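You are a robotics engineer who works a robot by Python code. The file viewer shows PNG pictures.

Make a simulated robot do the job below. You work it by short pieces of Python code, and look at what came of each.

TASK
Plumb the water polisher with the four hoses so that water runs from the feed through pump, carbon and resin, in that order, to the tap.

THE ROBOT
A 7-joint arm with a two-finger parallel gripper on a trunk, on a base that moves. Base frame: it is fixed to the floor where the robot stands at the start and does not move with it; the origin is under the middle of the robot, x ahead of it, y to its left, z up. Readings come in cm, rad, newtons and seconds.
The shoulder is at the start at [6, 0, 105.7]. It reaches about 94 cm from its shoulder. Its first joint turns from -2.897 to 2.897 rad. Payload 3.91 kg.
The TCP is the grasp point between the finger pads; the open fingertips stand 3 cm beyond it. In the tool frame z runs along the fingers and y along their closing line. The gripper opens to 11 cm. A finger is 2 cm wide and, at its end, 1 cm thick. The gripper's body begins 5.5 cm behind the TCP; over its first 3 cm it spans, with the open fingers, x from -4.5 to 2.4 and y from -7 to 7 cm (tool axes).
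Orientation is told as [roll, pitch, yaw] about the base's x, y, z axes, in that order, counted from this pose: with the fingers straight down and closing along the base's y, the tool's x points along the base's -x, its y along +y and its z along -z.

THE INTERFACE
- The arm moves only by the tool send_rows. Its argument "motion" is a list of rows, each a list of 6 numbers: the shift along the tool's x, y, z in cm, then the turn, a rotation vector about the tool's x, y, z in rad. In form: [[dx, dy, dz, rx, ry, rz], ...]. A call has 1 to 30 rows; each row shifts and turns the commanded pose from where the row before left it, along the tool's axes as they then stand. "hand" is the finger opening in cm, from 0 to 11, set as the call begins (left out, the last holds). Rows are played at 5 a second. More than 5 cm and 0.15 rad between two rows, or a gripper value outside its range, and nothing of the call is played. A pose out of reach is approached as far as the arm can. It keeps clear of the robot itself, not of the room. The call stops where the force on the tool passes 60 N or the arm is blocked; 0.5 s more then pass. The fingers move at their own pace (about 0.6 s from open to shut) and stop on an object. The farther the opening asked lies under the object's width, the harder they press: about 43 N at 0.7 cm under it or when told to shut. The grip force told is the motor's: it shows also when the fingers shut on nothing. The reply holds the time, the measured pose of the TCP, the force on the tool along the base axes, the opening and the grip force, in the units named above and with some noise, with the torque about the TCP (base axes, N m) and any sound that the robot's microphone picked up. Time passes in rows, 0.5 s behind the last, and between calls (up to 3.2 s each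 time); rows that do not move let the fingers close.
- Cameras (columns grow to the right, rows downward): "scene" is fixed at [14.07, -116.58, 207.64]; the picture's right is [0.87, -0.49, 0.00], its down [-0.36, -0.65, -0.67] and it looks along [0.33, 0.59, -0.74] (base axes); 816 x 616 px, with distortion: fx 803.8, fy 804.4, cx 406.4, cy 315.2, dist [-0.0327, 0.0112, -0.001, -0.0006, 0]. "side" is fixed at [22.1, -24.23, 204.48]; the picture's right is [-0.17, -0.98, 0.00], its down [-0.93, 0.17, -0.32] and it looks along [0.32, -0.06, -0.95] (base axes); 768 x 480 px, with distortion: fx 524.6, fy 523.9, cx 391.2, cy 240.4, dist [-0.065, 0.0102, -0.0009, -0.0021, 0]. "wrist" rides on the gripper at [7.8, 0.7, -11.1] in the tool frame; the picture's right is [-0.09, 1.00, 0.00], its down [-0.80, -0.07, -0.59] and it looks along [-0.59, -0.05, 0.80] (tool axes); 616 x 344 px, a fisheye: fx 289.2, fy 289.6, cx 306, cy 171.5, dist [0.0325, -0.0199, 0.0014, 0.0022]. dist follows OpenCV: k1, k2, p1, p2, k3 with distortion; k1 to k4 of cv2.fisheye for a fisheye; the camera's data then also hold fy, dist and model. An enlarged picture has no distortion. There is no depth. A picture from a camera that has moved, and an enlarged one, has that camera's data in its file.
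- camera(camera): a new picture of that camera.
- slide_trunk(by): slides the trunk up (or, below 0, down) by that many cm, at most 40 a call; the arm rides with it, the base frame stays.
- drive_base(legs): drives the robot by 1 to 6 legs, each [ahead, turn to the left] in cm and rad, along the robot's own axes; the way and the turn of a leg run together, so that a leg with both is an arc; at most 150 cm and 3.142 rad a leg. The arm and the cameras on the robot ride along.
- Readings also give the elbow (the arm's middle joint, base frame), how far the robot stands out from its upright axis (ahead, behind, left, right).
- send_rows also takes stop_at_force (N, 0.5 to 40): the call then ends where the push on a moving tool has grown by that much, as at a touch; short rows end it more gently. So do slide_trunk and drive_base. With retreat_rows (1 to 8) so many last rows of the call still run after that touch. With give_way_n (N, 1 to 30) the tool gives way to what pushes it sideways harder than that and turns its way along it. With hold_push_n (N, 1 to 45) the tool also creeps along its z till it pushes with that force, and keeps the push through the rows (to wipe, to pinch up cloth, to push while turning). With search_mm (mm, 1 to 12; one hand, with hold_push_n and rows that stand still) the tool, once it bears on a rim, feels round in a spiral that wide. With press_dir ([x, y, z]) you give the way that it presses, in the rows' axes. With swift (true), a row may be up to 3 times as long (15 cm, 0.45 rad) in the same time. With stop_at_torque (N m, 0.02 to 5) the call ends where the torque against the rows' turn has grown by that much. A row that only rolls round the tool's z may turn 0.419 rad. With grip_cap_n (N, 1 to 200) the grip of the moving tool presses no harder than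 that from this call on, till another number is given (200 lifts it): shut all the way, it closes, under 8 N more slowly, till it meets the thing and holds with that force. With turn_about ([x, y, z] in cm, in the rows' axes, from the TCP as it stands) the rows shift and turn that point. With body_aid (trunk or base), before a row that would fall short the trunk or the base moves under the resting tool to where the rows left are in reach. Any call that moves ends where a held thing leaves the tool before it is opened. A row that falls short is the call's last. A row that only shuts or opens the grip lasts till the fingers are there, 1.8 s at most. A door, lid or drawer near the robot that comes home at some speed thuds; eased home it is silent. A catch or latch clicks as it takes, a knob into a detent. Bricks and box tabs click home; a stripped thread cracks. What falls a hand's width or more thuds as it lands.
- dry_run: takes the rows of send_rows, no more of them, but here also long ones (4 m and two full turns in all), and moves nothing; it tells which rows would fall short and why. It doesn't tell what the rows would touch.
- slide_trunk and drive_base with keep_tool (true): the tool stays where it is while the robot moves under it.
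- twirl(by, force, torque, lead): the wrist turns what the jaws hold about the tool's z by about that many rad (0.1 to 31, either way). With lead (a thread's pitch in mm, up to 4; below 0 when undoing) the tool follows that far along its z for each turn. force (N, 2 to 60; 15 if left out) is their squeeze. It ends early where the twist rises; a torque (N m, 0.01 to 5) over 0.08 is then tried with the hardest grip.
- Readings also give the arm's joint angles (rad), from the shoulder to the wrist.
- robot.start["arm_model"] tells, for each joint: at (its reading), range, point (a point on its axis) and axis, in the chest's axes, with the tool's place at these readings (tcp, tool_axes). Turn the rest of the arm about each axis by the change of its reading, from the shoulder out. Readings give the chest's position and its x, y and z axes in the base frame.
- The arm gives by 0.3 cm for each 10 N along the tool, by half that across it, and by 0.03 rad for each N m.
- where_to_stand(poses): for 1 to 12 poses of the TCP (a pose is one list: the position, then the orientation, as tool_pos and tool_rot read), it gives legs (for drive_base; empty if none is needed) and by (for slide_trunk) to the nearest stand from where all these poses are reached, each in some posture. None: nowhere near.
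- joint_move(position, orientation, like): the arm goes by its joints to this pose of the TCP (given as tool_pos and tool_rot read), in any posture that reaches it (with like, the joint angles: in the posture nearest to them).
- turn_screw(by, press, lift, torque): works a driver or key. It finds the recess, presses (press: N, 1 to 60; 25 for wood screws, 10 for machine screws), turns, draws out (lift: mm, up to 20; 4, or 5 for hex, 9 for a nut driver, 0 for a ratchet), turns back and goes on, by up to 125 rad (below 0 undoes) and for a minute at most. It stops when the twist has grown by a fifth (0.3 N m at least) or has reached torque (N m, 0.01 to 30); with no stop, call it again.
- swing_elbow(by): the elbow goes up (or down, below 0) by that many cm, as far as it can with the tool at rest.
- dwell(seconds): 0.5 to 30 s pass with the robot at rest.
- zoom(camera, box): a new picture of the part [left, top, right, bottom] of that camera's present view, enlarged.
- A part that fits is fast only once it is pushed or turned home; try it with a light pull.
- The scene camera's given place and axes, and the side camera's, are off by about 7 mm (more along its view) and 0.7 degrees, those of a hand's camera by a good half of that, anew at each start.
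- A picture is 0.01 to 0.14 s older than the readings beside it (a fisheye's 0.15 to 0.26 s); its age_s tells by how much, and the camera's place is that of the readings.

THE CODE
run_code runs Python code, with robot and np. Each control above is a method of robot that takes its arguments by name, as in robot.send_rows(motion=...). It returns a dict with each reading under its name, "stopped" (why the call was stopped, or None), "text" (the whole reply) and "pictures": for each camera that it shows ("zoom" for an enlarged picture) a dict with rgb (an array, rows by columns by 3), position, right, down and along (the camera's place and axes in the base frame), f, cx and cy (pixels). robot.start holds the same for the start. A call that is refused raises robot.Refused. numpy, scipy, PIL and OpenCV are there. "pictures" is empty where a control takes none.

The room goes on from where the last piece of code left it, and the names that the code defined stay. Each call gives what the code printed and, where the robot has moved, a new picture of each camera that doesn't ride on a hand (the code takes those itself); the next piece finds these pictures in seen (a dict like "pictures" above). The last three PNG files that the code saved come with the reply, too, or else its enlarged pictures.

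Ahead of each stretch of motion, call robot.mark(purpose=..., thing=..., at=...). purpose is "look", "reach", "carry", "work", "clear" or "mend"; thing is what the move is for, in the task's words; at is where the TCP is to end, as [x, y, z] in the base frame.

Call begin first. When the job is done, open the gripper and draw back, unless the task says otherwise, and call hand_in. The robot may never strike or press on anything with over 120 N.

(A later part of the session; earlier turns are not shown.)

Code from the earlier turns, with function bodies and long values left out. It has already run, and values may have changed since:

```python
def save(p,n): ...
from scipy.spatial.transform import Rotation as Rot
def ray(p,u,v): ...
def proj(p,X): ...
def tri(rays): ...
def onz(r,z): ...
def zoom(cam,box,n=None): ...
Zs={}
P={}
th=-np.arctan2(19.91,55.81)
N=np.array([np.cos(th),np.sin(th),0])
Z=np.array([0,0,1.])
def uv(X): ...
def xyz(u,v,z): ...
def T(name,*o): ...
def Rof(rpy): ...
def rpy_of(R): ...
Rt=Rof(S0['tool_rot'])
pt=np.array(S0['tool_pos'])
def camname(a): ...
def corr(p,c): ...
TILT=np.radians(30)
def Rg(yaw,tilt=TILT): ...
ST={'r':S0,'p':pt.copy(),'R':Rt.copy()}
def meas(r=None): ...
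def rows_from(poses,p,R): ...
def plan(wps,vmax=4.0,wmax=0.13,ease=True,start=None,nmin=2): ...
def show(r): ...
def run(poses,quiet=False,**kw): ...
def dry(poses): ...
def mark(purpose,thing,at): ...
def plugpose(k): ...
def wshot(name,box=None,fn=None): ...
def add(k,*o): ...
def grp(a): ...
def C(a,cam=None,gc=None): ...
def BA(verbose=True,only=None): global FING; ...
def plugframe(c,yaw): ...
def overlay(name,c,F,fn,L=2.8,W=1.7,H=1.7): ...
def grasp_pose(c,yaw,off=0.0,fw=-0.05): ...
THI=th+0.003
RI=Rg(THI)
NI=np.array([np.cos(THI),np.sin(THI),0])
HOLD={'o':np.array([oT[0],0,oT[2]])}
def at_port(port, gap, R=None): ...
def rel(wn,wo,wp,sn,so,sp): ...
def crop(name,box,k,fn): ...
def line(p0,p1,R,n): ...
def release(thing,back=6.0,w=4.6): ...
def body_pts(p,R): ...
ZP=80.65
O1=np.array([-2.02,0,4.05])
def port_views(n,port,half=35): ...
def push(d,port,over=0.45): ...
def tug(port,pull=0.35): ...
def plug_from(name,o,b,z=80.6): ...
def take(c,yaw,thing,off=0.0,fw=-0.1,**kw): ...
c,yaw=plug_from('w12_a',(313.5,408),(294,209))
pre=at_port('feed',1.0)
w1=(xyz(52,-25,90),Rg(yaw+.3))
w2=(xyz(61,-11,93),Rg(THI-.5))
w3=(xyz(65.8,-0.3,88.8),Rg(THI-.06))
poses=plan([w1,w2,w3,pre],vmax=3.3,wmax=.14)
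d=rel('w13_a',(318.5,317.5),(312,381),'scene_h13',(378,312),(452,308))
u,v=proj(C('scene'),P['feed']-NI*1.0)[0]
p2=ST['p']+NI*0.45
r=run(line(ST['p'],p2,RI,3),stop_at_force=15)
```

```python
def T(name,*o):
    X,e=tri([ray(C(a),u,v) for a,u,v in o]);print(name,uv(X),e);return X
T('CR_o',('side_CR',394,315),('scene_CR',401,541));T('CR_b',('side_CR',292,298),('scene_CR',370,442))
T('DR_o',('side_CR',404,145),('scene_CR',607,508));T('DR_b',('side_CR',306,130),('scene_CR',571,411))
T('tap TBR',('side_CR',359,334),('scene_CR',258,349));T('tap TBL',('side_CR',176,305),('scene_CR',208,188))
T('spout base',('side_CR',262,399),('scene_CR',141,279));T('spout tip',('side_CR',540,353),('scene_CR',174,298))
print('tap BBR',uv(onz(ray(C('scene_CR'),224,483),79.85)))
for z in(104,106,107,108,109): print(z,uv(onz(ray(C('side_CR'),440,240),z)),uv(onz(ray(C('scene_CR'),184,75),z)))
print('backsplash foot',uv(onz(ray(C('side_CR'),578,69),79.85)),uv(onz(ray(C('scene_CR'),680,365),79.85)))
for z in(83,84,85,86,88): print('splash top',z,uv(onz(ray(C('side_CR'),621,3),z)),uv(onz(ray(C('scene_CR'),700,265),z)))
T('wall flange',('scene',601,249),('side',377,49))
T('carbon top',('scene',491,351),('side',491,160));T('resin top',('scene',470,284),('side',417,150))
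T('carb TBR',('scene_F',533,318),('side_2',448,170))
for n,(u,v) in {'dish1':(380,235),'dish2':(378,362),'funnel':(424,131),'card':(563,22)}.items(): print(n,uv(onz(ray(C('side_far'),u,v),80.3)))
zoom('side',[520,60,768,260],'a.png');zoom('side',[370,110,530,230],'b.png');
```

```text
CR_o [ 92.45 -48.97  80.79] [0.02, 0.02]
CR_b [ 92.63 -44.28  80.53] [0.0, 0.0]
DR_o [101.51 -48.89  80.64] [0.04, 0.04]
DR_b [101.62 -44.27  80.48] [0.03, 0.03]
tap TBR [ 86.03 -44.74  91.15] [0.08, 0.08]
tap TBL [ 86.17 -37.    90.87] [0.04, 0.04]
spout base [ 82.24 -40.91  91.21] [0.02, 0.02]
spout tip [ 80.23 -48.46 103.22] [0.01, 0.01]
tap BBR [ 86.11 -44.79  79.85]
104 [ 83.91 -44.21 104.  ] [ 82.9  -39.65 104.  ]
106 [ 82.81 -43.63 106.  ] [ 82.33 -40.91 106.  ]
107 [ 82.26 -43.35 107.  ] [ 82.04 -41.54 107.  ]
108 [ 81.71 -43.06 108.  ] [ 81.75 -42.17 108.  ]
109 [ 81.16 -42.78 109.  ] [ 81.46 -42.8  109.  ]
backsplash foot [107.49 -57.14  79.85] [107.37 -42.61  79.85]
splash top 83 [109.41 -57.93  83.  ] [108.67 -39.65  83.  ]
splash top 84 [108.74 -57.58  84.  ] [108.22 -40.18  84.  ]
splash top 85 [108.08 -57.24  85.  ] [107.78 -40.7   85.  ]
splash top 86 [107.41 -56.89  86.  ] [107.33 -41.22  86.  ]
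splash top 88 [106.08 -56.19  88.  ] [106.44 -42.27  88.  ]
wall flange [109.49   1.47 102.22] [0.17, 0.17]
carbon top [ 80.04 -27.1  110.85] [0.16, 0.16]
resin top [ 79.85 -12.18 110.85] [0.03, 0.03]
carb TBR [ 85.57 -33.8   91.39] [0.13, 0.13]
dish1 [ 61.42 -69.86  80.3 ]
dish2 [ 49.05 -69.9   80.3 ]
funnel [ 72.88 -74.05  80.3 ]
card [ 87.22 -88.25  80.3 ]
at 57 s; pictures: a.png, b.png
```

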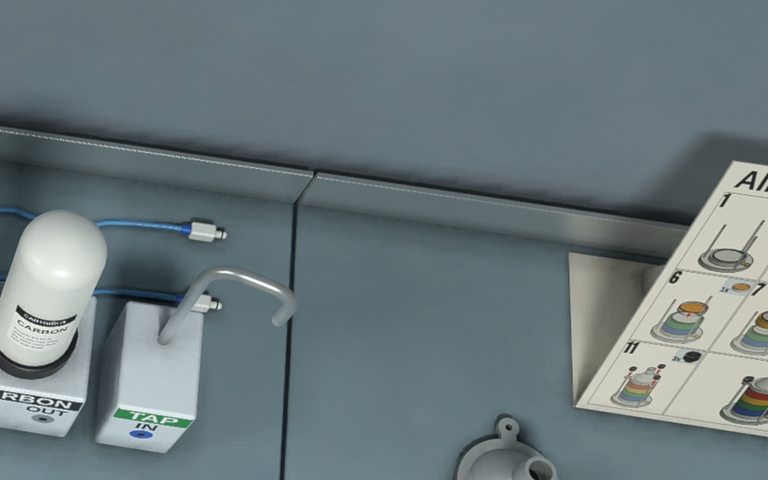

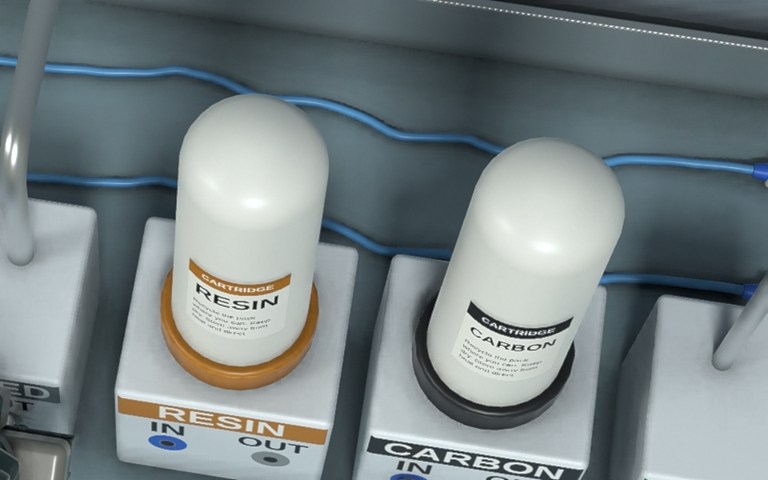

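```python
for n,(u,v) in {'colFL':(172,420),'colFR':(197,523),'colBR':(112,563),'baseFR':(497,490),'baseFL':(390,253)}.items():
    print(n,[onz(ray(C('scene_base'),u,v),z) for z in(22,26)])
AM=robot.start['arm_model'];q0=np.array(AM['at']);AP=np.array(AM['point']);AX=np.array(AM['axis']);AX/=np.linalg.norm(AX,axis=1)[:,None]
RNG=np.array(AM['range']);T0=np.array(AM['tcp']);RT0=np.array(AM['tool_axes']).T
def fk(q,base):
    x,y,h,zc=base
    R=Rot.from_euler('z',h).as_matrix();t=np.array([x,y,zc]);pts=[];axs=[]
    for i in range(7):
        pts.append(R@AP[i]+t);axs.append(R@AX[i])
        Ri=Rot.from_rotvec(AX[i]*(q[i]-q0[i])).as_matrix()
        t=t+R@(AP[i]-Ri@AP[i]);R=R@Ri
    return R@T0+t,R@RT0,np.array(pts),np.array(axs)
def ik(q,base,p,R,it=6):
    q=np.array(q,float)
    for _ in range(it):
        pc,Rc,pts,axs=fk(q,base)
        e=np.r_[(p-pc)/100,Rot.from_matrix(R@Rc.T).as_rotvec()]
        J=np.r_[np.cross(axs,pc-pts).T/100,axs.T]
        q=np.clip(q+J.T@np.linalg.solve(J@J.T+1e-5*np.eye(6),e),RNG[:,0],RNG[:,1])
    return q
def basenow():
    r=ST['r'];return [*r['robot x, y, heading'],r['chest position'][2]]
p_,R_,pts,_=fk(ST['r']['joint angles'],basenow());print(p_-meas()[0],pts[3],ST['r']['elbow'])
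def seg(a,b,n): return [a+(b-a)*t for t in np.linspace(0,1,n)]
def spheres(q,base):
    p,R,pts,axs=fk(q,base);S=[]
    S+=[(x,5.5,'upper') for x in seg(pts[1],pts[3],8)]+[(pts[3]+axs[3]*s,6,'elbow') for s in(-2,2)]
    S+=[(x,r,'fore') for x,r in zip(seg(pts[3],pts[5],14),np.linspace(5,4,14))]
    S+=[(pts[5]+axs[5]*s,4.5,'wrist') for s in(-1.5,1.5)]+[(p-R[:,2]*z,4.4,'flange') for z in(14,17)]
    S+=[(p+R@np.array([x,y,z]),0.1,'body') for x in(-2.5,0,2.5) for y in(-5.8,-3,0,3,5.8) for z in(-5.5,-8,-11.5)]
    S+=[(p+R@np.array([-4.6,y,z]),0.1,'box') for y in(-2,2) for z in(-7,-11.5)]
    S+=[(p+R@np.array([8.5,.7,-12]),2.6,'cam'),(p+R@np.array([0,0,1.5]),2.0,'tips'),(p+R@np.array([0,0,-2.5]),3.5,'fingers')]
    return S
BOX={'pump':(74.1,86.1,8.3,21.3,91.7),'feed':(74.1,86.1,-2.7,5.3,91.7),'resin':(74.1,86.1,-18.8,-5.8,91.7),'carbon':(74.1,86.1,-33.9,-20.9,91.7),'tap':(74.1,86.1,-44.9,-36.9,91.7),'splash':(107.4,120,-200,200,86),'wall':(109.5,130,-200,200,300),'card':(80,107,-130,-86,112)}
CAP={'carbC':((80.1,-27.4,91),(80.1,-27.4,108.3),4.0),'resC':((80.1,-12.3,91),(80.1,-12.3,108.3),4.0),'motor':((80.1,14.8,91),(80.1,14.8,98),4.2),
 'sp1':((82.2,-40.9,91),(82.2,-40.9,107.5),.8),'sp2':((82.2,-40.9,108),(80.2,-48.5,108),.8),'sp3':((80.2,-48.5,108),(80.2,-48.5,103),.8),'pipe':((82,1.3,102.3),(110,1.3,102.3),1),'pipe2':((82,1.3,91),(82,1.3,102),1)}
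def clear(q,base):
    S=spheres(q,base);X=uv(np.array([s[0] for s in S]));rr=np.array([s[1] for s in S]);out=[]
    for k,(a,b,c_,d_,z) in BOX.items():
        dd=np.stack([np.maximum(a-X[:,0],X[:,0]-b),np.maximum(c_-X[:,1],X[:,1]-d_),X[:,2]-z],1)
        D=np.linalg.norm(np.maximum(dd,0),axis=1)+np.minimum(dd.max(1),0)-rr;i=D.argmin();out.append((round(float(D[i]),1),k,S[i][2]))
    for k,(a,b,r_) in CAP.items():
        a=np.array(a);b=np.array(b);t=np.clip((X-a)@(b-a)/((b-a)@(b-a)),0,1)
        D=np.linalg.norm(X-a-np.outer(t,b-a),axis=1)-r_-rr;i=D.argmin();out.append((round(float(D[i]),1),k,S[i][2]))
    return sorted(out)
def sim(poses,q,base):
    worst={}
    for p,R in poses:
        q=ik(q,base,p,R)
        for d_,k,l in clear(q,base):
            if d_<worst.get(k,(99,))[0]: worst[k]=(d_,l)
    return q,sorted((v[0],k,v[1]) for k,v in worst.items())[:6],np.linalg.norm(fk(q,base)[0]-poses[-1][0])
def arc(base,a,t):
    x,y,h,z=base
    L=a if abs(t)<1e-6 else 2*a/t*np.sin(t/2)
    return [x+L*np.cos(h+t/2),y+L*np.sin(h+t/2),h+t,z]
def carry_pose(p,R,b0,b1):
    Rz=Rot.from_euler('z',b1[2]-b0[2]).as_matrix()
    return Rz@(p-np.array([b0[0],b0[1],b0[3]]))+np.array([b1[0],b1[1],b1[3]]),Rz@R
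b0=basenow();qn=np.array(ST['r']['joint angles'])
gC=grasp_pose(xyz(92.55,-46.8,80.6),th-np.pi/2,off=1.0);gD=grasp_pose(xyz(101.55,-46.7,80.6),th-np.pi/2,off=-0.8)
print(uv(gC[0]),uv(gD[0]))
for legs in ([(44,-1.2)],[(44,-1.4)],[(47,-1.3)],[(14,-1.0),(30,.3)],[(14,-1.0),(34,.4)],[(12,-1.1),(34,.55)]):
    b1=list(b0);b1[3]=116.3
    for a,t in legs: b1=arc(b1,a,t)
    print(legs,'stand',uv([b1[0],b1[1],0]),np.degrees(b1[2]-th))
    for g_ in(gC,gD):
        top=(g_[0]+xyz(1,0,38),g_[1]);h0=carry_pose(*top,b1,b0)
        q,_,_=sim(plan([h0],vmax=3),qn,b0)
        q,wst,e=sim(plan([(g_[0]-7*g_[1][:,2],g_[1]),g_],start=top),q,b1)
        print('   ',q,'elbow',uv(fk(q,b1)[2][3]),round(e,2),wst[:5])
```

```text
colFL [array([-9.85, 10.7 , 22.  ]), array([-9.32,  7.95, 26.  ])]
colFR [array([-10.55,  -5.25,  22.  ]), array([-10.01,  -7.65,  26.  ])]
colBR [array([-21.06,  -5.37,  22.  ]), array([-20.29,  -7.77,  26.  ])]
baseFR [array([ 24.18, -19.38,  22.  ]), array([ 23.97, -21.48,  26.  ])]
baseFL [array([24.02, 22.24, 22.  ]), array([23.82, 19.25, 26.  ])]
[-0.2   0.33  0.06] [ 34.61  -8.39 129.39] [35.02, -8.45, 129.3]
[ 93.55 -45.25  83.13] [100.75 -45.15  83.13]
[(44, -1.2)] stand [ 40.02 -10.48   0.  ] -49.06397892533332
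    [-0.98  1.26 -0.74  1.63  0.57  0.33  0.92] elbow [ 81.02 -12.83 125.18] 0.0 [(0.5, 'carbC', 'fore'), (1.5, 'tap', 'body'), (3.2, 'carbon', 'body'), (4.2, 'resC', 'fore'), (4.7, 'sp1', 'body')]
    [-0.98  1.38 -0.81  1.33  0.54  0.54  1.04] elbow [ 81.79 -13.13 121.02] 0.0 [(1.0, 'splash', 'body'), (1.5, 'resC', 'elbow'), (1.9, 'wall', 'body'), (3.2, 'carbC', 'fore'), (8.7, 'tap', 'body')]
[(44, -1.4)] stand [ 37.91 -14.11   0.  ] -60.52313482794978
    [-1.29  1.31 -0.79  1.57  0.59  0.42  1.  ] elbow [ 77.84 -13.21 123.63] 0.0 [(-1.1, 'carbC', 'fore'), (1.5, 'tap', 'body'), (2.9, 'resC', 'fore'), (3.2, 'carbon', 'body'), (4.7, 'sp1', 'body')]
    [-1.25  1.42 -0.85  1.24  0.55  0.64  1.13] elbow [ 78.64 -14.77 119.46] 0.0 [(-0.2, 'resC', 'elbow'), (0.9, 'carbC', 'fore'), (1.0, 'splash', 'body'), (1.9, 'wall', 'body'), (8.7, 'tap', 'body')]
[(47, -1.3)] stand [ 41.68 -13.18   0.  ] -54.79355687664156
    [-1.15  1.24 -0.73  1.71  0.6   0.29  0.93] elbow [ 81.77 -13.34 126.  ] 0.0 [(0.8, 'carbC', 'fore'), (1.5, 'tap', 'body'), (3.2, 'carbon', 'body'), (4.7, 'sp1', 'body'), (4.9, 'sp2', 'body')]
    [-1.15  1.35 -0.81  1.43  0.56  0.51  1.05] elbow [ 82.61 -13.35 121.98] 0.0 [(1.0, 'splash', 'body'), (1.9, 'wall', 'body'), (2.5, 'resC', 'elbow'), (3.7, 'carbC', 'fore'), (8.7, 'tap', 'body')]
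[(14, -1.0), (30, 0.3)] stand [ 39.36 -16.57   0.  ] -20.416089168792162
    [-0.58  1.25 -0.76  1.72  0.65  0.31  0.89] elbow [ 81.58 -13.   125.61] 0.0 [(0.7, 'carbC', 'fore'), (1.5, 'tap', 'body'), (3.2, 'carbon', 'body'), (4.6, 'resC', 'fore'), (4.7, 'sp1', 'body')]
    [-0.58  1.37 -0.84  1.43  0.61  0.52  1.03] elbow [ 82.4  -13.09 121.53] 0.0 [(1.0, 'splash', 'body'), (1.9, 'wall', 'body'), (2.0, 'resC', 'elbow'), (3.6, 'carbC', 'fore'), (8.7, 'tap', 'body')]
[(14, -1.0), (34, 0.4)] stand [ 43.54 -16.95   0.  ] -14.686511217483925
    [-0.44  1.18 -0.69  1.86  0.68  0.18  0.8 ] elbow [ 85.43 -14.09 128.01] 0.0 [(1.5, 'tap', 'body'), (2.4, 'carbC', 'fore'), (3.2, 'carbon', 'body'), (4.7, 'sp1', 'body'), (4.9, 'sp2', 'body')]
    [-0.49  1.3  -0.8   1.61  0.65  0.4   0.93] elbow [ 86.29 -12.51 123.87] 0.0 [(1.0, 'splash', 'body'), (1.9, 'wall', 'body'), (4.7, 'resC', 'upper'), (6.0, 'carbC', 'fore'), (8.7, 'tap', 'body')]
[(12, -1.1), (34, 0.55)] stand [ 40.88 -17.86   0.  ] -11.82172224182982
    [-0.44  1.23 -0.74  1.78  0.69  0.26  0.85] elbow [ 83.09 -13.22 126.48] 0.0 [(1.4, 'carbC', 'fore'), (1.5, 'tap', 'body'), (3.2, 'carbon', 'body'), (4.7, 'sp1', 'body'), (4.9, 'sp2', 'body')]
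    [-0.45  1.34 -0.83  1.51  0.65  0.48  0.98] elbow [ 83.91 -12.68 122.37] 0.0 [(1.0, 'splash', 'body'), (1.9, 'wall', 'body'), (3.2, 'resC', 'elbow'), (4.5, 'carbC', 'fore'), (8.7, 'tap', 'body')]
at 57 s; pictures: none, as the robot has not moved
```

```python
bb=[0,0,0,105.72]
s0=(pt,Rt);m=(xyz(48,-23.5,108),Rg(th-np.radians(35),np.radians(24)))
q,_,_=sim(plan([m],start=s0,vmax=2,wmax=.06),q0,bb);print(q,'real [0.195,0.209,-0.763,1.988,0.234,0.59,-0.129]')
yb=np.radians(-113);preB=(xyz(65.83,-28.03,89.65),Rg(yb))
q,_,_=sim(plan([(preB[0]+xyz(-3,3.2,7),Rg(yb+.2,TILT*.95)),preB],start=m,vmax=2,wmax=.06),np.array([0.195,0.209,-0.763,1.988,0.234,0.59,-0.129]),bb);print(q,'real [0.185,1.173,-0.955,1.234,0.452,0.871,1.066]')
gB=(xyz(65.81,-31.49,83.21),Rg(yb))
q,_,_=sim(plan([gB],start=preB,vmax=1),np.array([0.185,1.173,-0.955,1.234,0.452,0.871,1.066]),bb);print(q,'real [0.279,1.283,-0.902,1.161,0.478,0.799,1.063]')
q,_,_=sim(plan([(xyz(65.0,-30.3,86.2),Rg(yb+.3)),(xyz(65.8,-25.3,87.6),Rg(THI-.35)),(xyz(68.82,-24.14,87.35),RI)],start=gB,vmax=1,wmax=.05),np.array([0.279,1.283,-0.902,1.161,0.478,0.799,1.063]),bb);print(q,'real [1.002,0.895,0.304,1.485,0.084,0.321,-0.6]')
def nullstep(q,base,s):
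    pc,Rc,pts,axs=fk(q,base);J=np.r_[np.cross(axs,pc-pts).T/100,axs.T];n=np.linalg.svd(J)[2][-1];n*=np.sign(n[2])
    return ik(q+s*n,base,pc,Rc)
for legs in ([(44,-1.2)],[(14,-1.0),(30,.3)],[(14,-1.0),(34,.4)]):
    b1=list(b0);b1[3]=116.3
    for a,t in legs: b1=arc(b1,a,t)
    print(legs,'stand',uv([b1[0],b1[1],0]),np.degrees(b1[2]-th))
    for g_ in(gC,gD):
        q=ik(np.array([-0.58+(b1[2]-th+.356),1.25,-0.76,1.72,0.65,0.31,0.89]),b1,*g_,it=15)
        for i in range(7):
            cl=[c for c in clear(q,b1) if c[2] in('fore','elbow','upper','wrist')]
            print('   ',q,uv(fk(q,b1)[2][3]),cl[:3])
            for _ in range(4): q=nullstep(q,b1,.1)
        print()
```

```text
[ 0.18  0.21 -0.78  1.99  0.24  0.59 -0.14] real [0.195,0.209,-0.763,1.988,0.234,0.59,-0.129]
[ 0.19  1.17 -0.95  1.23  0.45  0.87  1.07] real [0.185,1.173,-0.955,1.234,0.452,0.871,1.066]
[ 0.28  1.29 -0.91  1.16  0.49  0.8   1.06] real [0.279,1.283,-0.902,1.161,0.478,0.799,1.063]
[ 0.99  0.9   0.29  1.48  0.09  0.32 -0.59] real [1.002,0.895,0.304,1.485,0.084,0.321,-0.6]
[(44, -1.2)] stand [ 40.02 -10.48   0.  ] -49.06397892533332
    [-1.    1.28 -0.76  1.63  0.64  0.34  0.86] [ 81.09 -12.34 124.76] [(0.5, 'carbC', 'fore'), (3.8, 'resC', 'fore'), (7.9, 'sp2', 'wrist')]
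    [-0.94  1.22 -0.66  1.63  0.34  0.3   1.1 ] [ 80.77 -14.38 126.39] [(0.5, 'carbC', 'fore'), (5.3, 'resC', 'fore'), (8.0, 'sp2', 'wrist')]
    [-0.88  1.19 -0.57  1.63  0.05  0.28  1.34] [ 80.4  -16.25 127.61] [(0.5, 'carbC', 'fore'), (6.7, 'resC', 'fore'), (8.2, 'sp2', 'fore')]
    [-0.82  1.15 -0.48  1.63 -0.25  0.29  1.59] [ 79.95 -18.15 128.63] [(0.5, 'carbC', 'fore'), (7.8, 'sp2', 'fore'), (7.9, 'resC', 'fore')]
    [-0.75  1.12 -0.38  1.63 -0.54  0.32  1.82] [ 79.36 -20.34 129.56] [(0.6, 'carbC', 'fore'), (7.3, 'sp2', 'fore'), (9.1, 'resC', 'fore')]
    [-0.65  1.1  -0.25  1.63 -0.83  0.38  2.04] [ 78.49 -23.14 130.4 ] [(0.7, 'carbC', 'fore'), (6.7, 'sp2', 'fore'), (10.6, 'resC', 'fore')]
    [-0.52  1.08 -0.07  1.63 -1.09  0.49  2.21] [ 77.17 -26.84 130.95] [(1.0, 'carbC', 'fore'), (5.6, 'sp2', 'fore'), (12.3, 'resC', 'fore')]

    [-1.    1.4  -0.86  1.33  0.63  0.56  0.98] [ 81.84 -12.36 120.2 ] [(0.6, 'resC', 'elbow'), (3.3, 'carbC', 'fore'), (13.1, 'sp2', 'fore')]
    [-0.93  1.33 -0.71  1.33  0.34  0.51  1.17] [ 81.63 -14.76 122.5 ] [(3.1, 'carbC', 'fore'), (3.1, 'resC', 'elbow'), (12.5, 'sp2', 'fore')]
    [-0.85  1.28 -0.56  1.33  0.04  0.49  1.38] [ 81.24 -17.2  124.23] [(3.0, 'carbC', 'fore'), (5.3, 'resC', 'elbow'), (11.8, 'sp2', 'fore')]
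    [-0.77  1.24 -0.41  1.33 -0.26  0.5   1.58] [ 80.69 -19.8  125.55] [(2.9, 'carbC', 'fore'), (7.5, 'resC', 'elbow'), (11.0, 'sp2', 'fore')]
    [-0.67  1.2  -0.25  1.33 -0.55  0.54  1.77] [ 79.93 -22.71 126.51] [(2.8, 'carbC', 'fore'), (9.7, 'resC', 'elbow'), (10.1, 'sp2', 'fore')]
    [-0.56  1.19 -0.06  1.33 -0.83  0.62  1.94] [ 78.89 -26.07 127.02] [(2.8, 'carbC', 'fore'), (8.8, 'sp2', 'fore'), (9.0, 'sp1', 'fore')]
    [-0.42  1.19  0.16  1.33 -1.08  0.73  2.06] [ 77.5  -29.89 126.83] [(2.9, 'carbC', 'fore'), (7.1, 'sp2', 'fore'), (7.3, 'sp1', 'fore')]

[(14, -1.0), (30, 0.3)] stand [ 39.36 -16.57   0.  ] -20.416089168792162
    [-0.58  1.25 -0.76  1.72  0.65  0.31  0.89] [ 81.58 -13.   125.61] [(0.7, 'carbC', 'fore'), (4.6, 'resC', 'fore'), (7.9, 'sp2', 'wrist')]
    [-0.52  1.2  -0.67  1.72  0.36  0.27  1.13] [ 81.41 -14.98 127.16] [(0.8, 'carbC', 'fore'), (6.1, 'resC', 'fore'), (8.1, 'sp2', 'wrist')]
    [-0.47  1.17 -0.59  1.72  0.06  0.26  1.38] [ 81.18 -16.75 128.32] [(0.9, 'carbC', 'fore'), (7.4, 'resC', 'fore'), (8.2, 'sp2', 'fore')]
    [-0.41  1.14 -0.51  1.72 -0.23  0.26  1.63] [ 80.89 -18.54 129.3 ] [(1.0, 'carbC', 'fore'), (7.8, 'sp2', 'fore'), (8.5, 'resC', 'fore')]
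    [-0.34  1.11 -0.42  1.72 -0.52  0.29  1.88] [ 80.49 -20.6  130.22] [(1.1, 'carbC', 'fore'), (7.4, 'sp2', 'fore'), (9.7, 'resC', 'fore')]
    [-0.26  1.08 -0.3   1.72 -0.81  0.34  2.11] [ 79.88 -23.25 131.11] [(1.3, 'carbC', 'fore'), (6.9, 'sp2', 'fore'), (11.1, 'resC', 'fore')]
    [-0.13  1.05 -0.13  1.72 -1.08  0.44  2.29] [ 78.88 -26.9  131.84] [(1.7, 'carbC', 'fore'), (6.0, 'sp2', 'fore'), (12.7, 'resC', 'fore')]

    [-0.59  1.38 -0.85  1.43  0.64  0.53  1.  ] [ 82.39 -12.8  121.22] [(1.7, 'resC', 'elbow'), (3.6, 'carbC', 'fore'), (13.1, 'sp2', 'fore')]
    [-0.51  1.3  -0.71  1.43  0.35  0.48  1.2 ] [ 82.32 -15.26 123.54] [(3.6, 'carbC', 'fore'), (4.2, 'resC', 'elbow'), (12.5, 'sp2', 'fore')]
    [-0.44  1.25 -0.58  1.43  0.06  0.46  1.42] [ 82.09 -17.72 125.28] [(3.6, 'carbC', 'fore'), (6.5, 'resC', 'elbow'), (11.9, 'sp2', 'fore')]
    [-0.36  1.21 -0.44  1.43 -0.24  0.47  1.63] [ 81.71 -20.32 126.64] [(3.7, 'carbC', 'fore'), (8.7, 'resC', 'elbow'), (11.2, 'sp2', 'fore')]
    [-0.26  1.17 -0.29  1.43 -0.53  0.51  1.83] [ 81.14 -23.24 127.69] [(3.8, 'carbC', 'fore'), (10.3, 'sp2', 'fore'), (10.5, 'sp1', 'fore')]
    [-0.14  1.15 -0.11  1.43 -0.81  0.58  2.01] [ 80.32 -26.68 128.34] [(4.0, 'carbC', 'fore'), (9.2, 'sp2', 'fore'), (9.4, 'sp1', 'fore')]
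    [-0.01  1.15  0.1   1.43 -1.06  0.69  2.15] [ 79.16 -30.69 128.36] [(4.2, 'carbC', 'fore'), (7.7, 'sp2', 'fore'), (7.9, 'sp1', 'fore')]

[(14, -1.0), (34, 0.4)] stand [ 43.54 -16.95   0.  ] -14.686511217483925
    [-0.44  1.18 -0.69  1.86  0.66  0.17  0.82] [ 85.42 -14.19 128.08] [(2.4, 'carbC', 'fore'), (7.4, 'resC', 'fore'), (7.9, 'sp2', 'wrist')]
    [-0.4   1.15 -0.64  1.86  0.37  0.15  1.08] [ 85.24 -15.48 128.97] [(2.4, 'carbC', 'fore'), (8.0, 'sp2', 'wrist'), (8.2, 'resC', 'fore')]
    [-0.37  1.13 -0.59  1.86  0.08  0.14  1.35] [ 85.08 -16.56 129.64] [(2.4, 'carbC', 'fore'), (8.3, 'sp2', 'wrist'), (8.8, 'resC', 'fore')]
    [-0.34  1.11 -0.55  1.86 -0.21  0.14  1.62] [ 84.89 -17.61 130.23] [(2.5, 'carbC', 'fore'), (8.5, 'sp2', 'fore'), (9.4, 'resC', 'fore')]
    [-0.3   1.09 -0.5   1.86 -0.5   0.16  1.88] [ 84.65 -18.82 130.85] [(2.5, 'carbC', 'fore'), (8.3, 'sp2', 'fore'), (10.0, 'resC', 'fore')]
    [-0.25  1.07 -0.43  1.86 -0.79  0.19  2.14] [ 84.29 -20.45 131.56] [(2.6, 'carbC', 'fore'), (8.0, 'sp2', 'fore'), (10.8, 'resC', 'fore')]
    [-0.16  1.04 -0.32  1.86 -1.08  0.26  2.37] [ 83.64 -23.05 132.47] [(2.8, 'carbC', 'fore'), (7.5, 'sp2', 'fore'), (12.0, 'resC', 'fore')]

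    [-0.49  1.3  -0.79  1.61  0.65  0.4   0.94] [ 86.29 -12.56 123.92] [(4.8, 'resC', 'upper'), (6.0, 'carbC', 'fore'), (13.9, 'sp2', 'fore')]
    [-0.42  1.24 -0.68  1.61  0.35  0.35  1.16] [ 86.14 -14.83 125.83] [(6.0, 'carbC', 'fore'), (6.4, 'resC', 'upper'), (13.5, 'sp2', 'fore')]
    [-0.36  1.2  -0.58  1.61  0.06  0.33  1.4 ] [ 85.89 -16.94 127.26] [(6.0, 'carbC', 'fore'), (7.8, 'resC', 'upper'), (13.0, 'sp2', 'fore')]
    [-0.29  1.16 -0.48  1.61 -0.24  0.34  1.64] [ 85.55 -19.12 128.43] [(6.0, 'carbC', 'fore'), (9.1, 'resC', 'upper'), (12.6, 'sp2', 'fore')]
    [-0.21  1.13 -0.36  1.61 -0.53  0.37  1.86] [ 85.06 -21.6  129.45] [(6.0, 'carbC', 'fore'), (10.5, 'resC', 'upper'), (12.0, 'sp2', 'fore')]
    [-0.1   1.1  -0.22  1.61 -0.81  0.44  2.07] [ 84.33 -24.69 130.29] [(6.1, 'carbC', 'fore'), (11.1, 'sp2', 'fore'), (11.3, 'sp1', 'fore')]
    [ 0.03  1.08 -0.03  1.61 -1.07  0.54  2.23] [ 83.21 -28.62 130.74] [(6.2, 'carbC', 'fore'), (10.0, 'sp2', 'fore'), (10.1, 'sp1', 'fore')]
at 57 s; pictures: none, as the robot has not moved
```

```python
def grasp_pose(c,yaw,off=0.0,fw=-0.05,tilt=None):
    t=TILT if tilt is None else tilt
    R=Rg(yaw,t);F=plugframe(c,yaw)
    tip=np.array([c[0],c[1],ZP-0.62+np.sin(t)+0.05*(t<.5)])+F[:,0]*fw+F[:,1]*off
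    return tip-3*R[:,2],R
for tl in(15,20):
  t2=np.radians(tl)
  gC=grasp_pose(xyz(92.55,-46.8,80.6),th-np.pi/2,off=1.0,tilt=t2);gD=grasp_pose(xyz(101.55,-46.7,80.6),th-np.pi/2,off=-1.0,tilt=t2)
  for legs in ([(44,-1.2)],[(14,-1.0),(30,.3)],[(16,-1.15),(30,.5)],[(18,-1.3),(28,.8)]):
    b1=list(b0);b1[3]=116.3
    for a,t in legs: b1=arc(b1,a,t)
    print(tl,legs,'stand',uv([b1[0],b1[1],0]),np.degrees(b1[2]-th))
    for g_ in(gC,gD):
        top=(g_[0]+xyz(1,0,38),g_[1]);h0=carry_pose(*top,b1,b0)
        q,_,_=sim(plan([h0],vmax=3),qn,b0)
        q,wst,e=sim(plan([(g_[0]-7*g_[1][:,2],g_[1]),g_],start=top),q,b1)
        print('   ',q,'elbow',uv(fk(q,b1)[2][3]),round(e,2),wst[:6])
```

```text
15 [(44, -1.2)] stand [ 40.02 -10.48   0.  ] -49.06397892533332
    [-0.74  1.15 -0.53  1.55  0.55  0.46  0.75] elbow [ 79.52 -21.15 128.75] 0.0 [(1.5, 'tap', 'body'), (2.0, 'carbC', 'fore'), (4.4, 'sp2', 'fore'), (4.5, 'sp1', 'fore'), (5.6, 'carbon', 'cam'), (7.4, 'sp3', 'body')]
    [-0.76  1.28 -0.6   1.26  0.53  0.66  0.88] elbow [ 80.86 -20.6  124.32] 0.0 [(2.1, 'splash', 'body'), (2.1, 'wall', 'body'), (2.9, 'carbC', 'fore'), (6.4, 'resC', 'elbow'), (8.5, 'tap', 'body'), (8.6, 'sp2', 'fore')]
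15 [(14, -1.0), (30, 0.3)] stand [ 39.36 -16.57   0.  ] -20.416089168792162
    [-0.34  1.13 -0.58  1.66  0.67  0.43  0.69] elbow [ 80.73 -21.29 129.48] 0.0 [(1.5, 'tap', 'body'), (2.7, 'carbC', 'fore'), (4.7, 'sp1', 'body'), (4.7, 'sp2', 'fore'), (5.6, 'carbon', 'cam'), (7.4, 'sp3', 'body')]
    [-0.37  1.25 -0.65  1.38  0.64  0.62  0.84] elbow [ 82.06 -20.49 125.26] 0.0 [(2.1, 'splash', 'body'), (2.1, 'wall', 'body'), (3.8, 'carbC', 'fore'), (7.3, 'resC', 'elbow'), (8.5, 'tap', 'body'), (9.1, 'sp2', 'fore')]
15 [(16, -1.15), (30, 0.5)] stand [ 39.9  -19.13   0.  ] -17.551300193138044
    [-0.34  1.12 -0.57  1.72  0.7   0.4   0.69] elbow [ 81.2  -21.93 130.15] 0.0 [(1.5, 'tap', 'body'), (3.1, 'carbC', 'fore'), (4.7, 'sp1', 'body'), (4.7, 'sp2', 'fore'), (5.6, 'carbon', 'cam'), (7.4, 'sp3', 'body')]
    [-0.37  1.23 -0.65  1.44  0.66  0.6   0.84] elbow [ 82.55 -20.91 126.03] 0.0 [(2.1, 'splash', 'body'), (2.1, 'wall', 'body'), (4.3, 'carbC', 'fore'), (8.2, 'resC', 'elbow'), (8.5, 'tap', 'body'), (9.2, 'sp2', 'fore')]
15 [(18, -1.3), (28, 0.8)] stand [ 39.09 -19.43   0.  ] -8.956933266175701
    [-0.19  1.14 -0.6   1.69  0.73  0.43  0.67] elbow [ 80.84 -21.24 129.5 ] 0.0 [(1.5, 'tap', 'body'), (2.7, 'carbC', 'fore'), (4.7, 'sp1', 'body'), (4.7, 'sp2', 'fore'), (5.6, 'carbon', 'cam'), (7.4, 'sp3', 'body')]
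    [-0.22  1.25 -0.67  1.41  0.68  0.62  0.83] elbow [ 82.13 -20.48 125.3 ] 0.0 [(2.1, 'splash', 'body'), (2.1, 'wall', 'body'), (3.8, 'carbC', 'fore'), (7.3, 'resC', 'elbow'), (8.5, 'tap', 'body'), (9.1, 'sp2', 'fore')]
20 [(44, -1.2)] stand [ 40.02 -10.48   0.  ] -49.06397892533332
    [-0.82  1.17 -0.59  1.58  0.54  0.4   0.81] elbow [ 80.1  -18.61 128.08] 0.0 [(1.2, 'carbC', 'fore'), (1.5, 'tap', 'body'), (4.7, 'sp1', 'body'), (4.9, 'sp2', 'body'), (5.5, 'carbon', 'body'), (8.0, 'sp3', 'body')]
    [-0.83  1.3  -0.66  1.29  0.52  0.6   0.93] elbow [ 81.27 -18.2  123.73] 0.0 [(1.8, 'splash', 'body'), (2.1, 'wall', 'body'), (2.7, 'carbC', 'fore'), (5.0, 'resC', 'elbow'), (8.5, 'tap', 'body'), (10.0, 'carbon', 'body')]
20 [(14, -1.0), (30, 0.3)] stand [ 39.36 -16.57   0.  ] -20.416089168792162
    [-0.41  1.16 -0.63  1.68  0.65  0.38  0.76] elbow [ 81.1  -18.77 128.7 ] 0.0 [(1.5, 'tap', 'body'), (1.7, 'carbC', 'fore'), (4.7, 'sp1', 'body'), (4.9, 'sp2', 'body'), (5.5, 'carbon', 'body'), (8.0, 'sp3', 'body')]
    [-0.44  1.28 -0.7   1.4   0.62  0.58  0.9 ] elbow [ 82.27 -18.1  124.51] 0.0 [(1.8, 'splash', 'body'), (2.1, 'wall', 'body'), (3.5, 'carbC', 'fore'), (5.8, 'resC', 'elbow'), (8.5, 'tap', 'body'), (10.0, 'carbon', 'body')]
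20 [(16, -1.15), (30, 0.5)] stand [ 39.9  -19.13   0.  ] -17.551300193138044
    [-0.41  1.14 -0.63  1.74  0.68  0.35  0.77] elbow [ 81.5  -19.3  129.28] 0.0 [(1.5, 'tap', 'body'), (2.1, 'carbC', 'fore'), (4.7, 'sp1', 'body'), (4.9, 'sp2', 'body'), (5.5, 'carbon', 'body'), (8.0, 'sp3', 'body')]
    [-0.44  1.26 -0.71  1.47  0.64  0.55  0.9 ] elbow [ 82.68 -18.46 125.17] 0.0 [(1.8, 'splash', 'body'), (2.1, 'wall', 'body'), (3.9, 'carbC', 'fore'), (6.5, 'resC', 'elbow'), (8.5, 'tap', 'body'), (10.0, 'carbon', 'body')]
20 [(18, -1.3), (28, 0.8)] stand [ 39.09 -19.43   0.  ] -8.956933266175701
    [-0.27  1.16 -0.65  1.71  0.7   0.38  0.75] elbow [ 81.11 -18.72 128.66] 0.0 [(1.5, 'tap', 'body'), (1.7, 'carbC', 'fore'), (4.7, 'sp1', 'body'), (4.9, 'sp2', 'body'), (5.5, 'carbon', 'body'), (8.0, 'sp3', 'body')]
    [-0.28  1.28 -0.73  1.43  0.66  0.58  0.89] elbow [ 82.25 -18.1  124.48] 0.0 [(1.8, 'splash', 'body'), (2.1, 'wall', 'body'), (3.5, 'carbC', 'fore'), (5.7, 'resC', 'elbow'), (8.5, 'tap', 'body'), (10.0, 'carbon', 'body')]
at 57 s; pictures: none, as the robot has not moved
```

```python
from scipy.optimize import fsolve
T2=np.radians(15)
def solve_legs(b,u,v,hb,a1):
    tgt=xyz(u,v,0);H=th+np.radians(hb)
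    def f(x):
        e=arc(arc(b,a1,x[0]),x[1],H-b[2]-x[0]);return [e[0]-tgt[0],e[1]-tgt[1]]
    t1,a2=fsolve(f,[-1,30]);return [(a1,t1),(a2,H-b[2]-t1)]
def foot(b,legs):
    m=[99,99,99]
    for a,t in legs:
        for s in np.linspace(0,1,20):
            e=arc(b,a*s,t*s);Rz=Rot.from_euler('z',e[2]).as_matrix();o=np.array([e[0],e[1],0])
            for j,vv in enumerate((-54,29.5)):
                for uu in np.linspace(46.7,100,28):
                    l=Rz.T@(xyz(uu,vv,0)-o);m[j]=min(m[j],np.linalg.norm(np.maximum(np.abs(l[:2])-[25,25.8],0))-2.5)
            m[2]=min(m[2],42.2-max(uv(o+Rz@np.array([x,y,0]))[0] for x in(-9,-21) for y in(-9,9)))
        b=arc(b,a,t)
    return np.round(m,1)
for a1 in(14,18,22):
    L=solve_legs(b0,43,-16,-8,a1);print(np.round(L,2).tolist(),foot(b0,L))
legs=solve_legs(b0,43,-16,-8,18)
b0u=list(b0);b0u[3]=b0[3]+10.6
b1=b0u
for a,t in legs: b1=arc(b1,a,t)
gC=grasp_pose(xyz(92.55,-46.8,80.6),th-np.pi/2,off=1.0,tilt=T2);gD=grasp_pose(xyz(101.55,-46.7,80.6),th-np.pi/2,off=-1.0,tilt=T2)
top=(gC[0]+xyz(1.5,1.5,38),gC[1]);h0=carry_pose(*top,b1,b0u);print('h0',uv(h0[0]),np.degrees(rpy_of(h0[1])))
rel_=(ST['p']-6*ST['R'][:,2],ST['R']);q,_,_=sim(plan([rel_],vmax=1),qn,b0)
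st=(rel_[0]+Z*10.6,rel_[1])
qh,wst,e=sim(plan([h0],start=st,vmax=2,wmax=.06),q,b0u);print(qh,wst[:3])
b=b0u;mn=[]
for a,t in legs:
    for s in np.linspace(0,1,12): mn.append(clear(qh,arc(b,a*s,t*s))[0])
    b=arc(b,a,t)
print('drive',min(mn))
q,wst,e=sim(plan([(gC[0]-8*gC[1][:,2]+N*.6,gC[1]),gC],start=top,vmax=2),qh,b1);print('C',q,wst)
def lift_path(u0):
    return [(xyz(u0+.6,-47,93),Rg(th-np.pi/2,T2)),(xyz(u0,-54,113),Rg(th-np.pi/2,np.radians(28))),(xyz(min(u0-2,92),-60,135),Rg(th-np.radians(80),np.radians(45))),(xyz(86,-60.5,143),Rg(th-np.radians(65),np.radians(52)))]
q2,wst,e=sim(plan(lift_path(93.5),start=gC,vmax=2),q,b1);print('lift',q2,e,wst)
b2=arc(b1,-25,0);print(uv([b2[0],b2[1],0]));hp=carry_pose(*lift_path(93.5)[-1],b1,b2);print(uv(hp[0]))
RI2=Rg(THI,T2)
def down_path(vp): return [(xyz(61,-52,135),Rg(th-np.radians(30),np.radians(45))),(xyz(60,(-52+vp)/2-2,112),Rg(th,np.radians(28))),(xyz(62.5,vp-4,95),Rg(THI,np.radians(17))),(xyz(66.5,vp-.3,88.6),RI2),(xyz(69.4,vp,87.6),RI2)]
q3,wst,e=sim(plan(down_path(-9.1),start=hp,vmax=2),q2,b2);print('down',q3,e,wst)
```

```text
[[14.0, -1.06], [33.29, 0.57]] [ 5.5 10.7  6.9]
[[18.0, -1.1], [29.58, 0.61]] [5.1 9.5 6.9]
[[22.0, -1.13], [25.87, 0.65]] [4.8 8.3 6.9]
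h0 [ 59.28  -1.01 121.24] [  0.   -15.   -81.94]
[-0.39  0.55 -1.02  1.57  0.29  1.1   0.8 ] [(9.8, 'feed', 'tips'), (10.4, 'pipe', 'tips'), (10.4, 'pipe2', 'tips')]
drive (8.5, 'wall', 'body')
C [-0.04  1.08 -0.52  1.77  0.68  0.34  0.59] [(1.5, 'tap', 'body'), (4.2, 'carbC', 'fore'), (4.7, 'sp1', 'body'), (5.2, 'sp2', 'wrist'), (5.6, 'carbon', 'cam'), (8.2, 'splash', 'body')]
lift [-0.46  0.21 -1.29  1.55 -0.02  0.65  0.28] 1.4210854715202004e-14 [(1.6, 'tap', 'body'), (4.6, 'carbC', 'fore'), (4.7, 'sp1', 'body'), (5.2, 'sp2', 'wrist'), (5.8, 'carbon', 'cam'), (7.0, 'sp3', 'body')]
[ 18.24 -12.52   0.  ]
[ 61.24 -57.02 143.  ]
down [-0.46  0.79 -0.24  2.16  1.97  0.14 -1.8 ] 5.90221124448794e-14 [(1.8, 'resin', 'fingers'), (4.1, 'feed', 'body'), (4.1, 'resC', 'box'), (7.2, 'carbon', 'body'), (11.4, 'pipe2', 'body'), (11.7, 'carbC', 'body')]
at 57 s; pictures: none, as the robot has not moved
```

```python
def sync(r):
    ST['r']=r;ST['p'],ST['R']=meas(r);show(r);print('   base',r['robot x, y, heading'],uv([*r['robot x, y, heading'][:2],0]),np.degrees(r['robot x, y, heading'][2]-th),r.get('heard'))
release('hose plug in feed OUT')
TH3='hose behind the units for carbon out to resin in, right plug'
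mark('reach',TH3,gC[0])
sync(robot.slide_trunk(by=10.6))
r=run(plan([h0],vmax=4.2,wmax=.145))
r=robot.drive_base(legs=[[float(a),float(t)] for a,t in legs]);sync(r);print(r['text']);print('planned',uv(top[0]))
wshot('w14',fn='a.png')
```

```text
t 59.1 stop: None | uv [67.85  1.17 92.63] rpy [ -0.11 -30.19 -19.14] F [0.3, 0.3, -0.4] M [-0.04, 0.0, 0.0] w 4.57 0.0
   q [0.25, 0.644, -0.148, 1.772, 0.424, 0.222, -0.401] elbow [ 31.44   3.62 133.79] err [-0.16  0.13  0.19] [-0.16 -0.15  0.27] trunk [-50.2, 10.8] {}
t 61.0 stop: None | uv [ 67.78   1.27 103.11] rpy [ -0.23 -30.02 -19.08] F [-0.6, -0.7, 0.4] M [0.01, -0.01, 0.0] w 4.57 0.0
   q [0.253, 0.648, -0.141, 1.77, 0.41, 0.22, -0.389] elbow [ 31.51   3.9  144.38] err [0. 0. 0.] [0. 0. 0.] trunk [-60.8, 0.2] {}
   base [-0.07, 0.03, 0.001] [-0.08  0.    0.  ] 19.690956490365465 None
t 63.3 stop: None | uv [ 59.28  -1.09 121.33] rpy [  0.34 -14.84 -81.93] F [-0.5, 0.9, 0.2] M [0.01, 0.02, 0.03] w 4.57 0.1
   q [-0.389, 0.55, -1.021, 1.576, 0.295, 1.098, 0.798] elbow [ 23.98  14.31 147.65] err [ 0.   -0.09  0.09] [ 0.21 -0.31  0.1 ] trunk [-60.8, 0.2] {}
t 68.2 stop: None | uv [ 94.27 -45.67 121.25] rpy [   0.17  -14.78 -110.52] F [-0.4, -0.5, -0.8] M [-0.04, -0.05, -0.03] w 4.57 0.1
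   q [-0.386, 0.55, -1.019, 1.578, 0.293, 1.098, 0.796] elbow [ 70.12 -15.6  147.65] err [0. 0. 0.] [0. 0. 0.] trunk [-60.8, 0.2] {}
   base [34.79, -29.42, -0.494] [ 42.65 -16.02   0.  ] -8.670454368610283 None
time: 68.2
tool_pos: [73.44, -74.69, 121.25]
tool_rot: [0.003, -0.258, -1.929]
wrist_force: [-0.4, -0.5, -0.8]
moment: [-0.04, -0.05, -0.03]
gripper_width: 4.57
grasp_force: 0.1
joint angles: [-0.386, 0.55, -1.019, 1.578, 0.293, 1.098, 0.796]
elbow: [60.8, -38.25, 147.65]
trunk travel left (down, up): [-60.8, 0.2]
robot x, y, heading: [34.79, -29.42, -0.494]
stands out: [61.0, 25.2, 25.8, 25.8]
chest position: [34.82, -29.63, 116.31]
chest axes: [[0.8787, -0.4774, 0.0005], [0.4774, 0.8787, 0.0003], [-0.0006, -0.0001, 1.0]]
planned [ 95.05 -44.47 121.24]
at 68 s; pictures: scene, side, a.png
```

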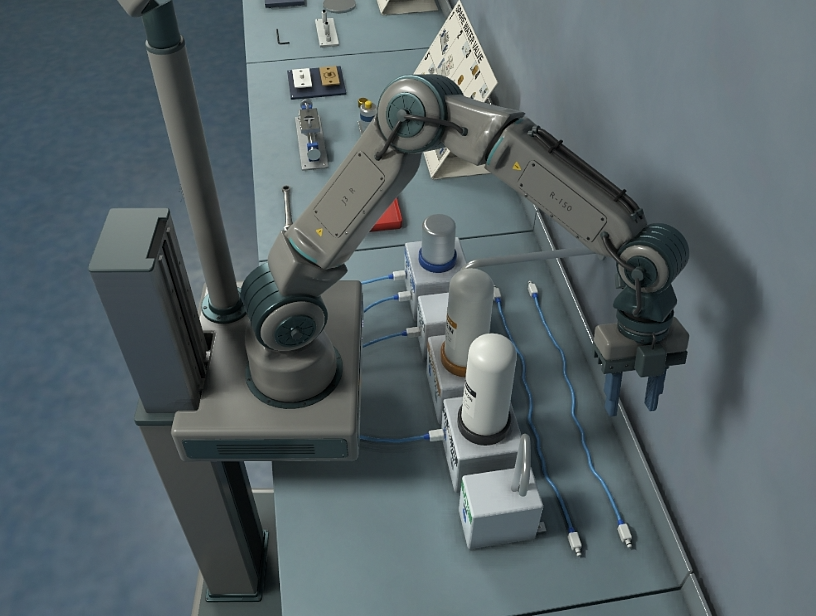

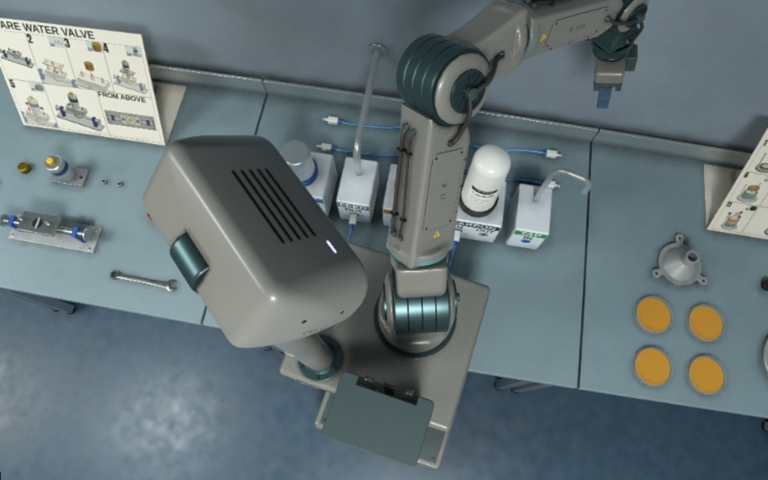

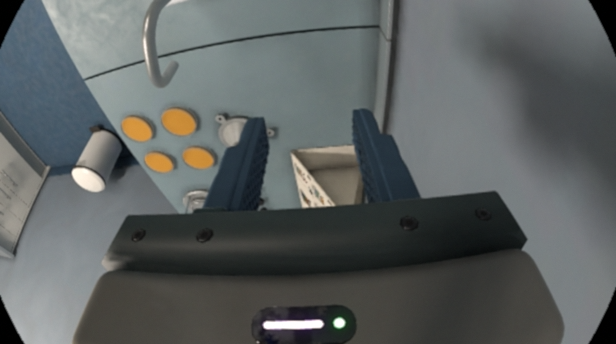

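```python
Zs['scene_h14']=zoom('scene',[580,330,700,430],'a.png');pm,Rm=meas()
print(proj(C('scene_h14'),[pm+Rm@np.array(q) for q in([-1,-2.37,3.1],[-1,2.37,3.1])]))
print(proj(C('w14'),[xyz(80.23,-48.46,103.2)]))
b1=basenow();qn=np.array(ST['r']['joint angles'])
preC=(gC[0]-9*gC[1][:,2]+N*.7,gC[1])
poses=plan([(xyz(95,-44,105),gC[1]),preC],vmax=3.5)
print(sim(poses,qn,b1),dry(poses)['text'])
```

```text
[[263.4  528.54]
 [467.71 502.67]]
[[177.27  62.83]]
(array([-0.2 ,  0.92, -0.66,  1.83,  0.61,  0.48,  0.67]), [(5.1, 'tap', 'fingers'), (5.4, 'sp1', 'body'), (5.9, 'sp2', 'body'), (7.4, 'carbC', 'fore'), (7.9, 'carbon', 'body'), (8.6, 'wall', 'body')], np.float64(1.4210854715202004e-14)) every row is in reach
at 68 s; pictures: scene, side, a.png
```

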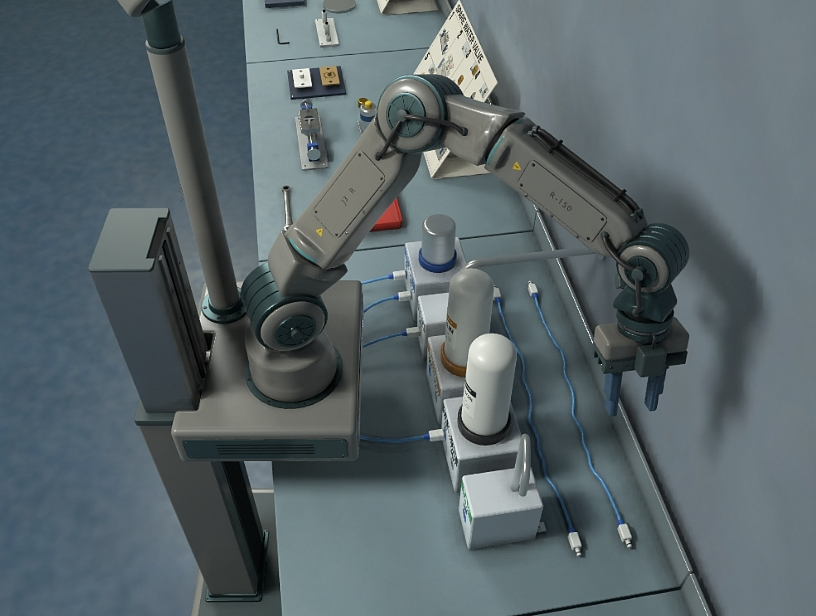

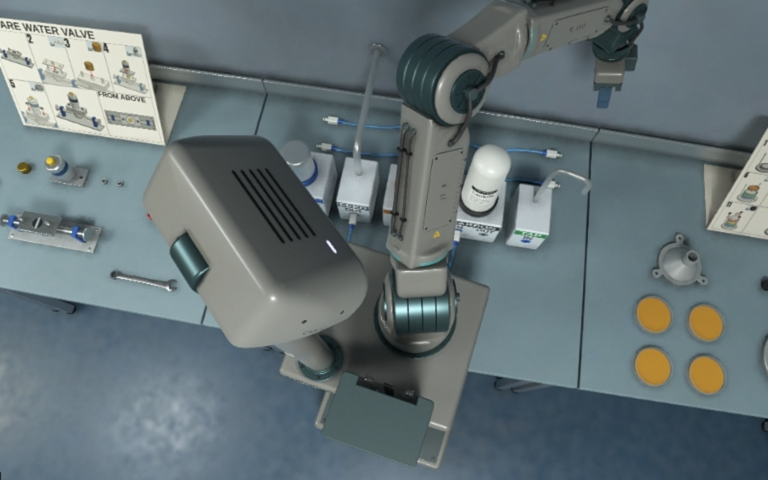

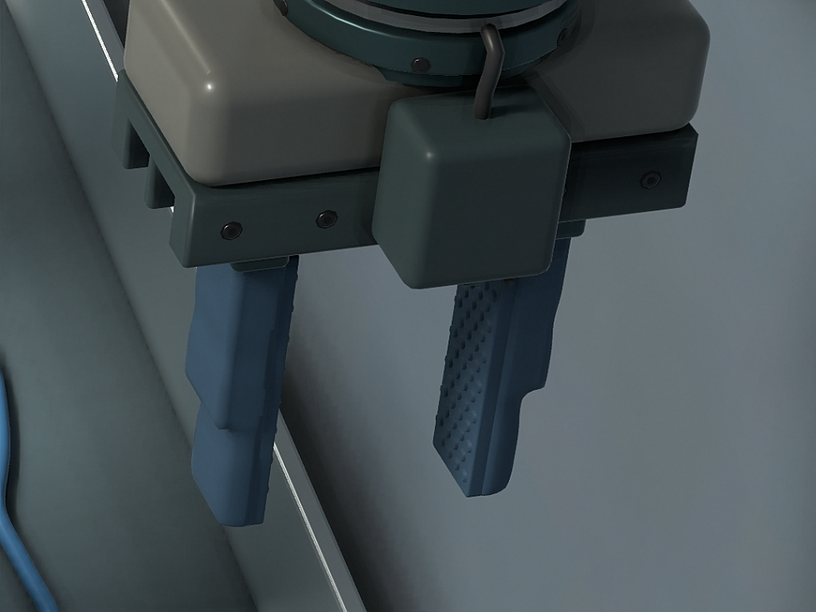

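```python
mark('reach',TH3,gC[0])
r=run(poses)
wshot('w15',fn='a.png');wshot('w15_a',[220,10,360,150],'b.png')
Zs['scene_h15']=zoom('scene',[440,320,680,560],'c.png')
print(proj(C('w15_a'),[xyz(92.45,-48.97,80.6),xyz(92.63,-44.28,80.6)]))
print(clear(np.array(r['joint angles']),basenow())[:5])
```

```text
t 70.8 stop: None | uv [ 94.12 -43.74  91.94] rpy [  -0.06  -14.84 -109.43] F [0.2, 0.0, 0.1] M [-0.01, 0.0, -0.02] w 4.57 0.0
   q [-0.208, 0.923, -0.66, 1.834, 0.618, 0.478, 0.658] elbow [ 80.78 -17.7  137.07] err [-0.13 -0.09  0.01] [ 0.17 -0.    0.18] trunk [-60.8, 0.2] {}
[[326.6  442.41]
 [305.64 243.59]]
[(5.0, 'tap', 'fingers'), (5.3, 'sp1', 'body'), (6.4, 'sp2', 'wrist'), (7.2, 'carbC', 'fore'), (7.6, 'carbon', 'body')]
at 71 s; pictures: scene, side, a.png, b.png, c.png
```

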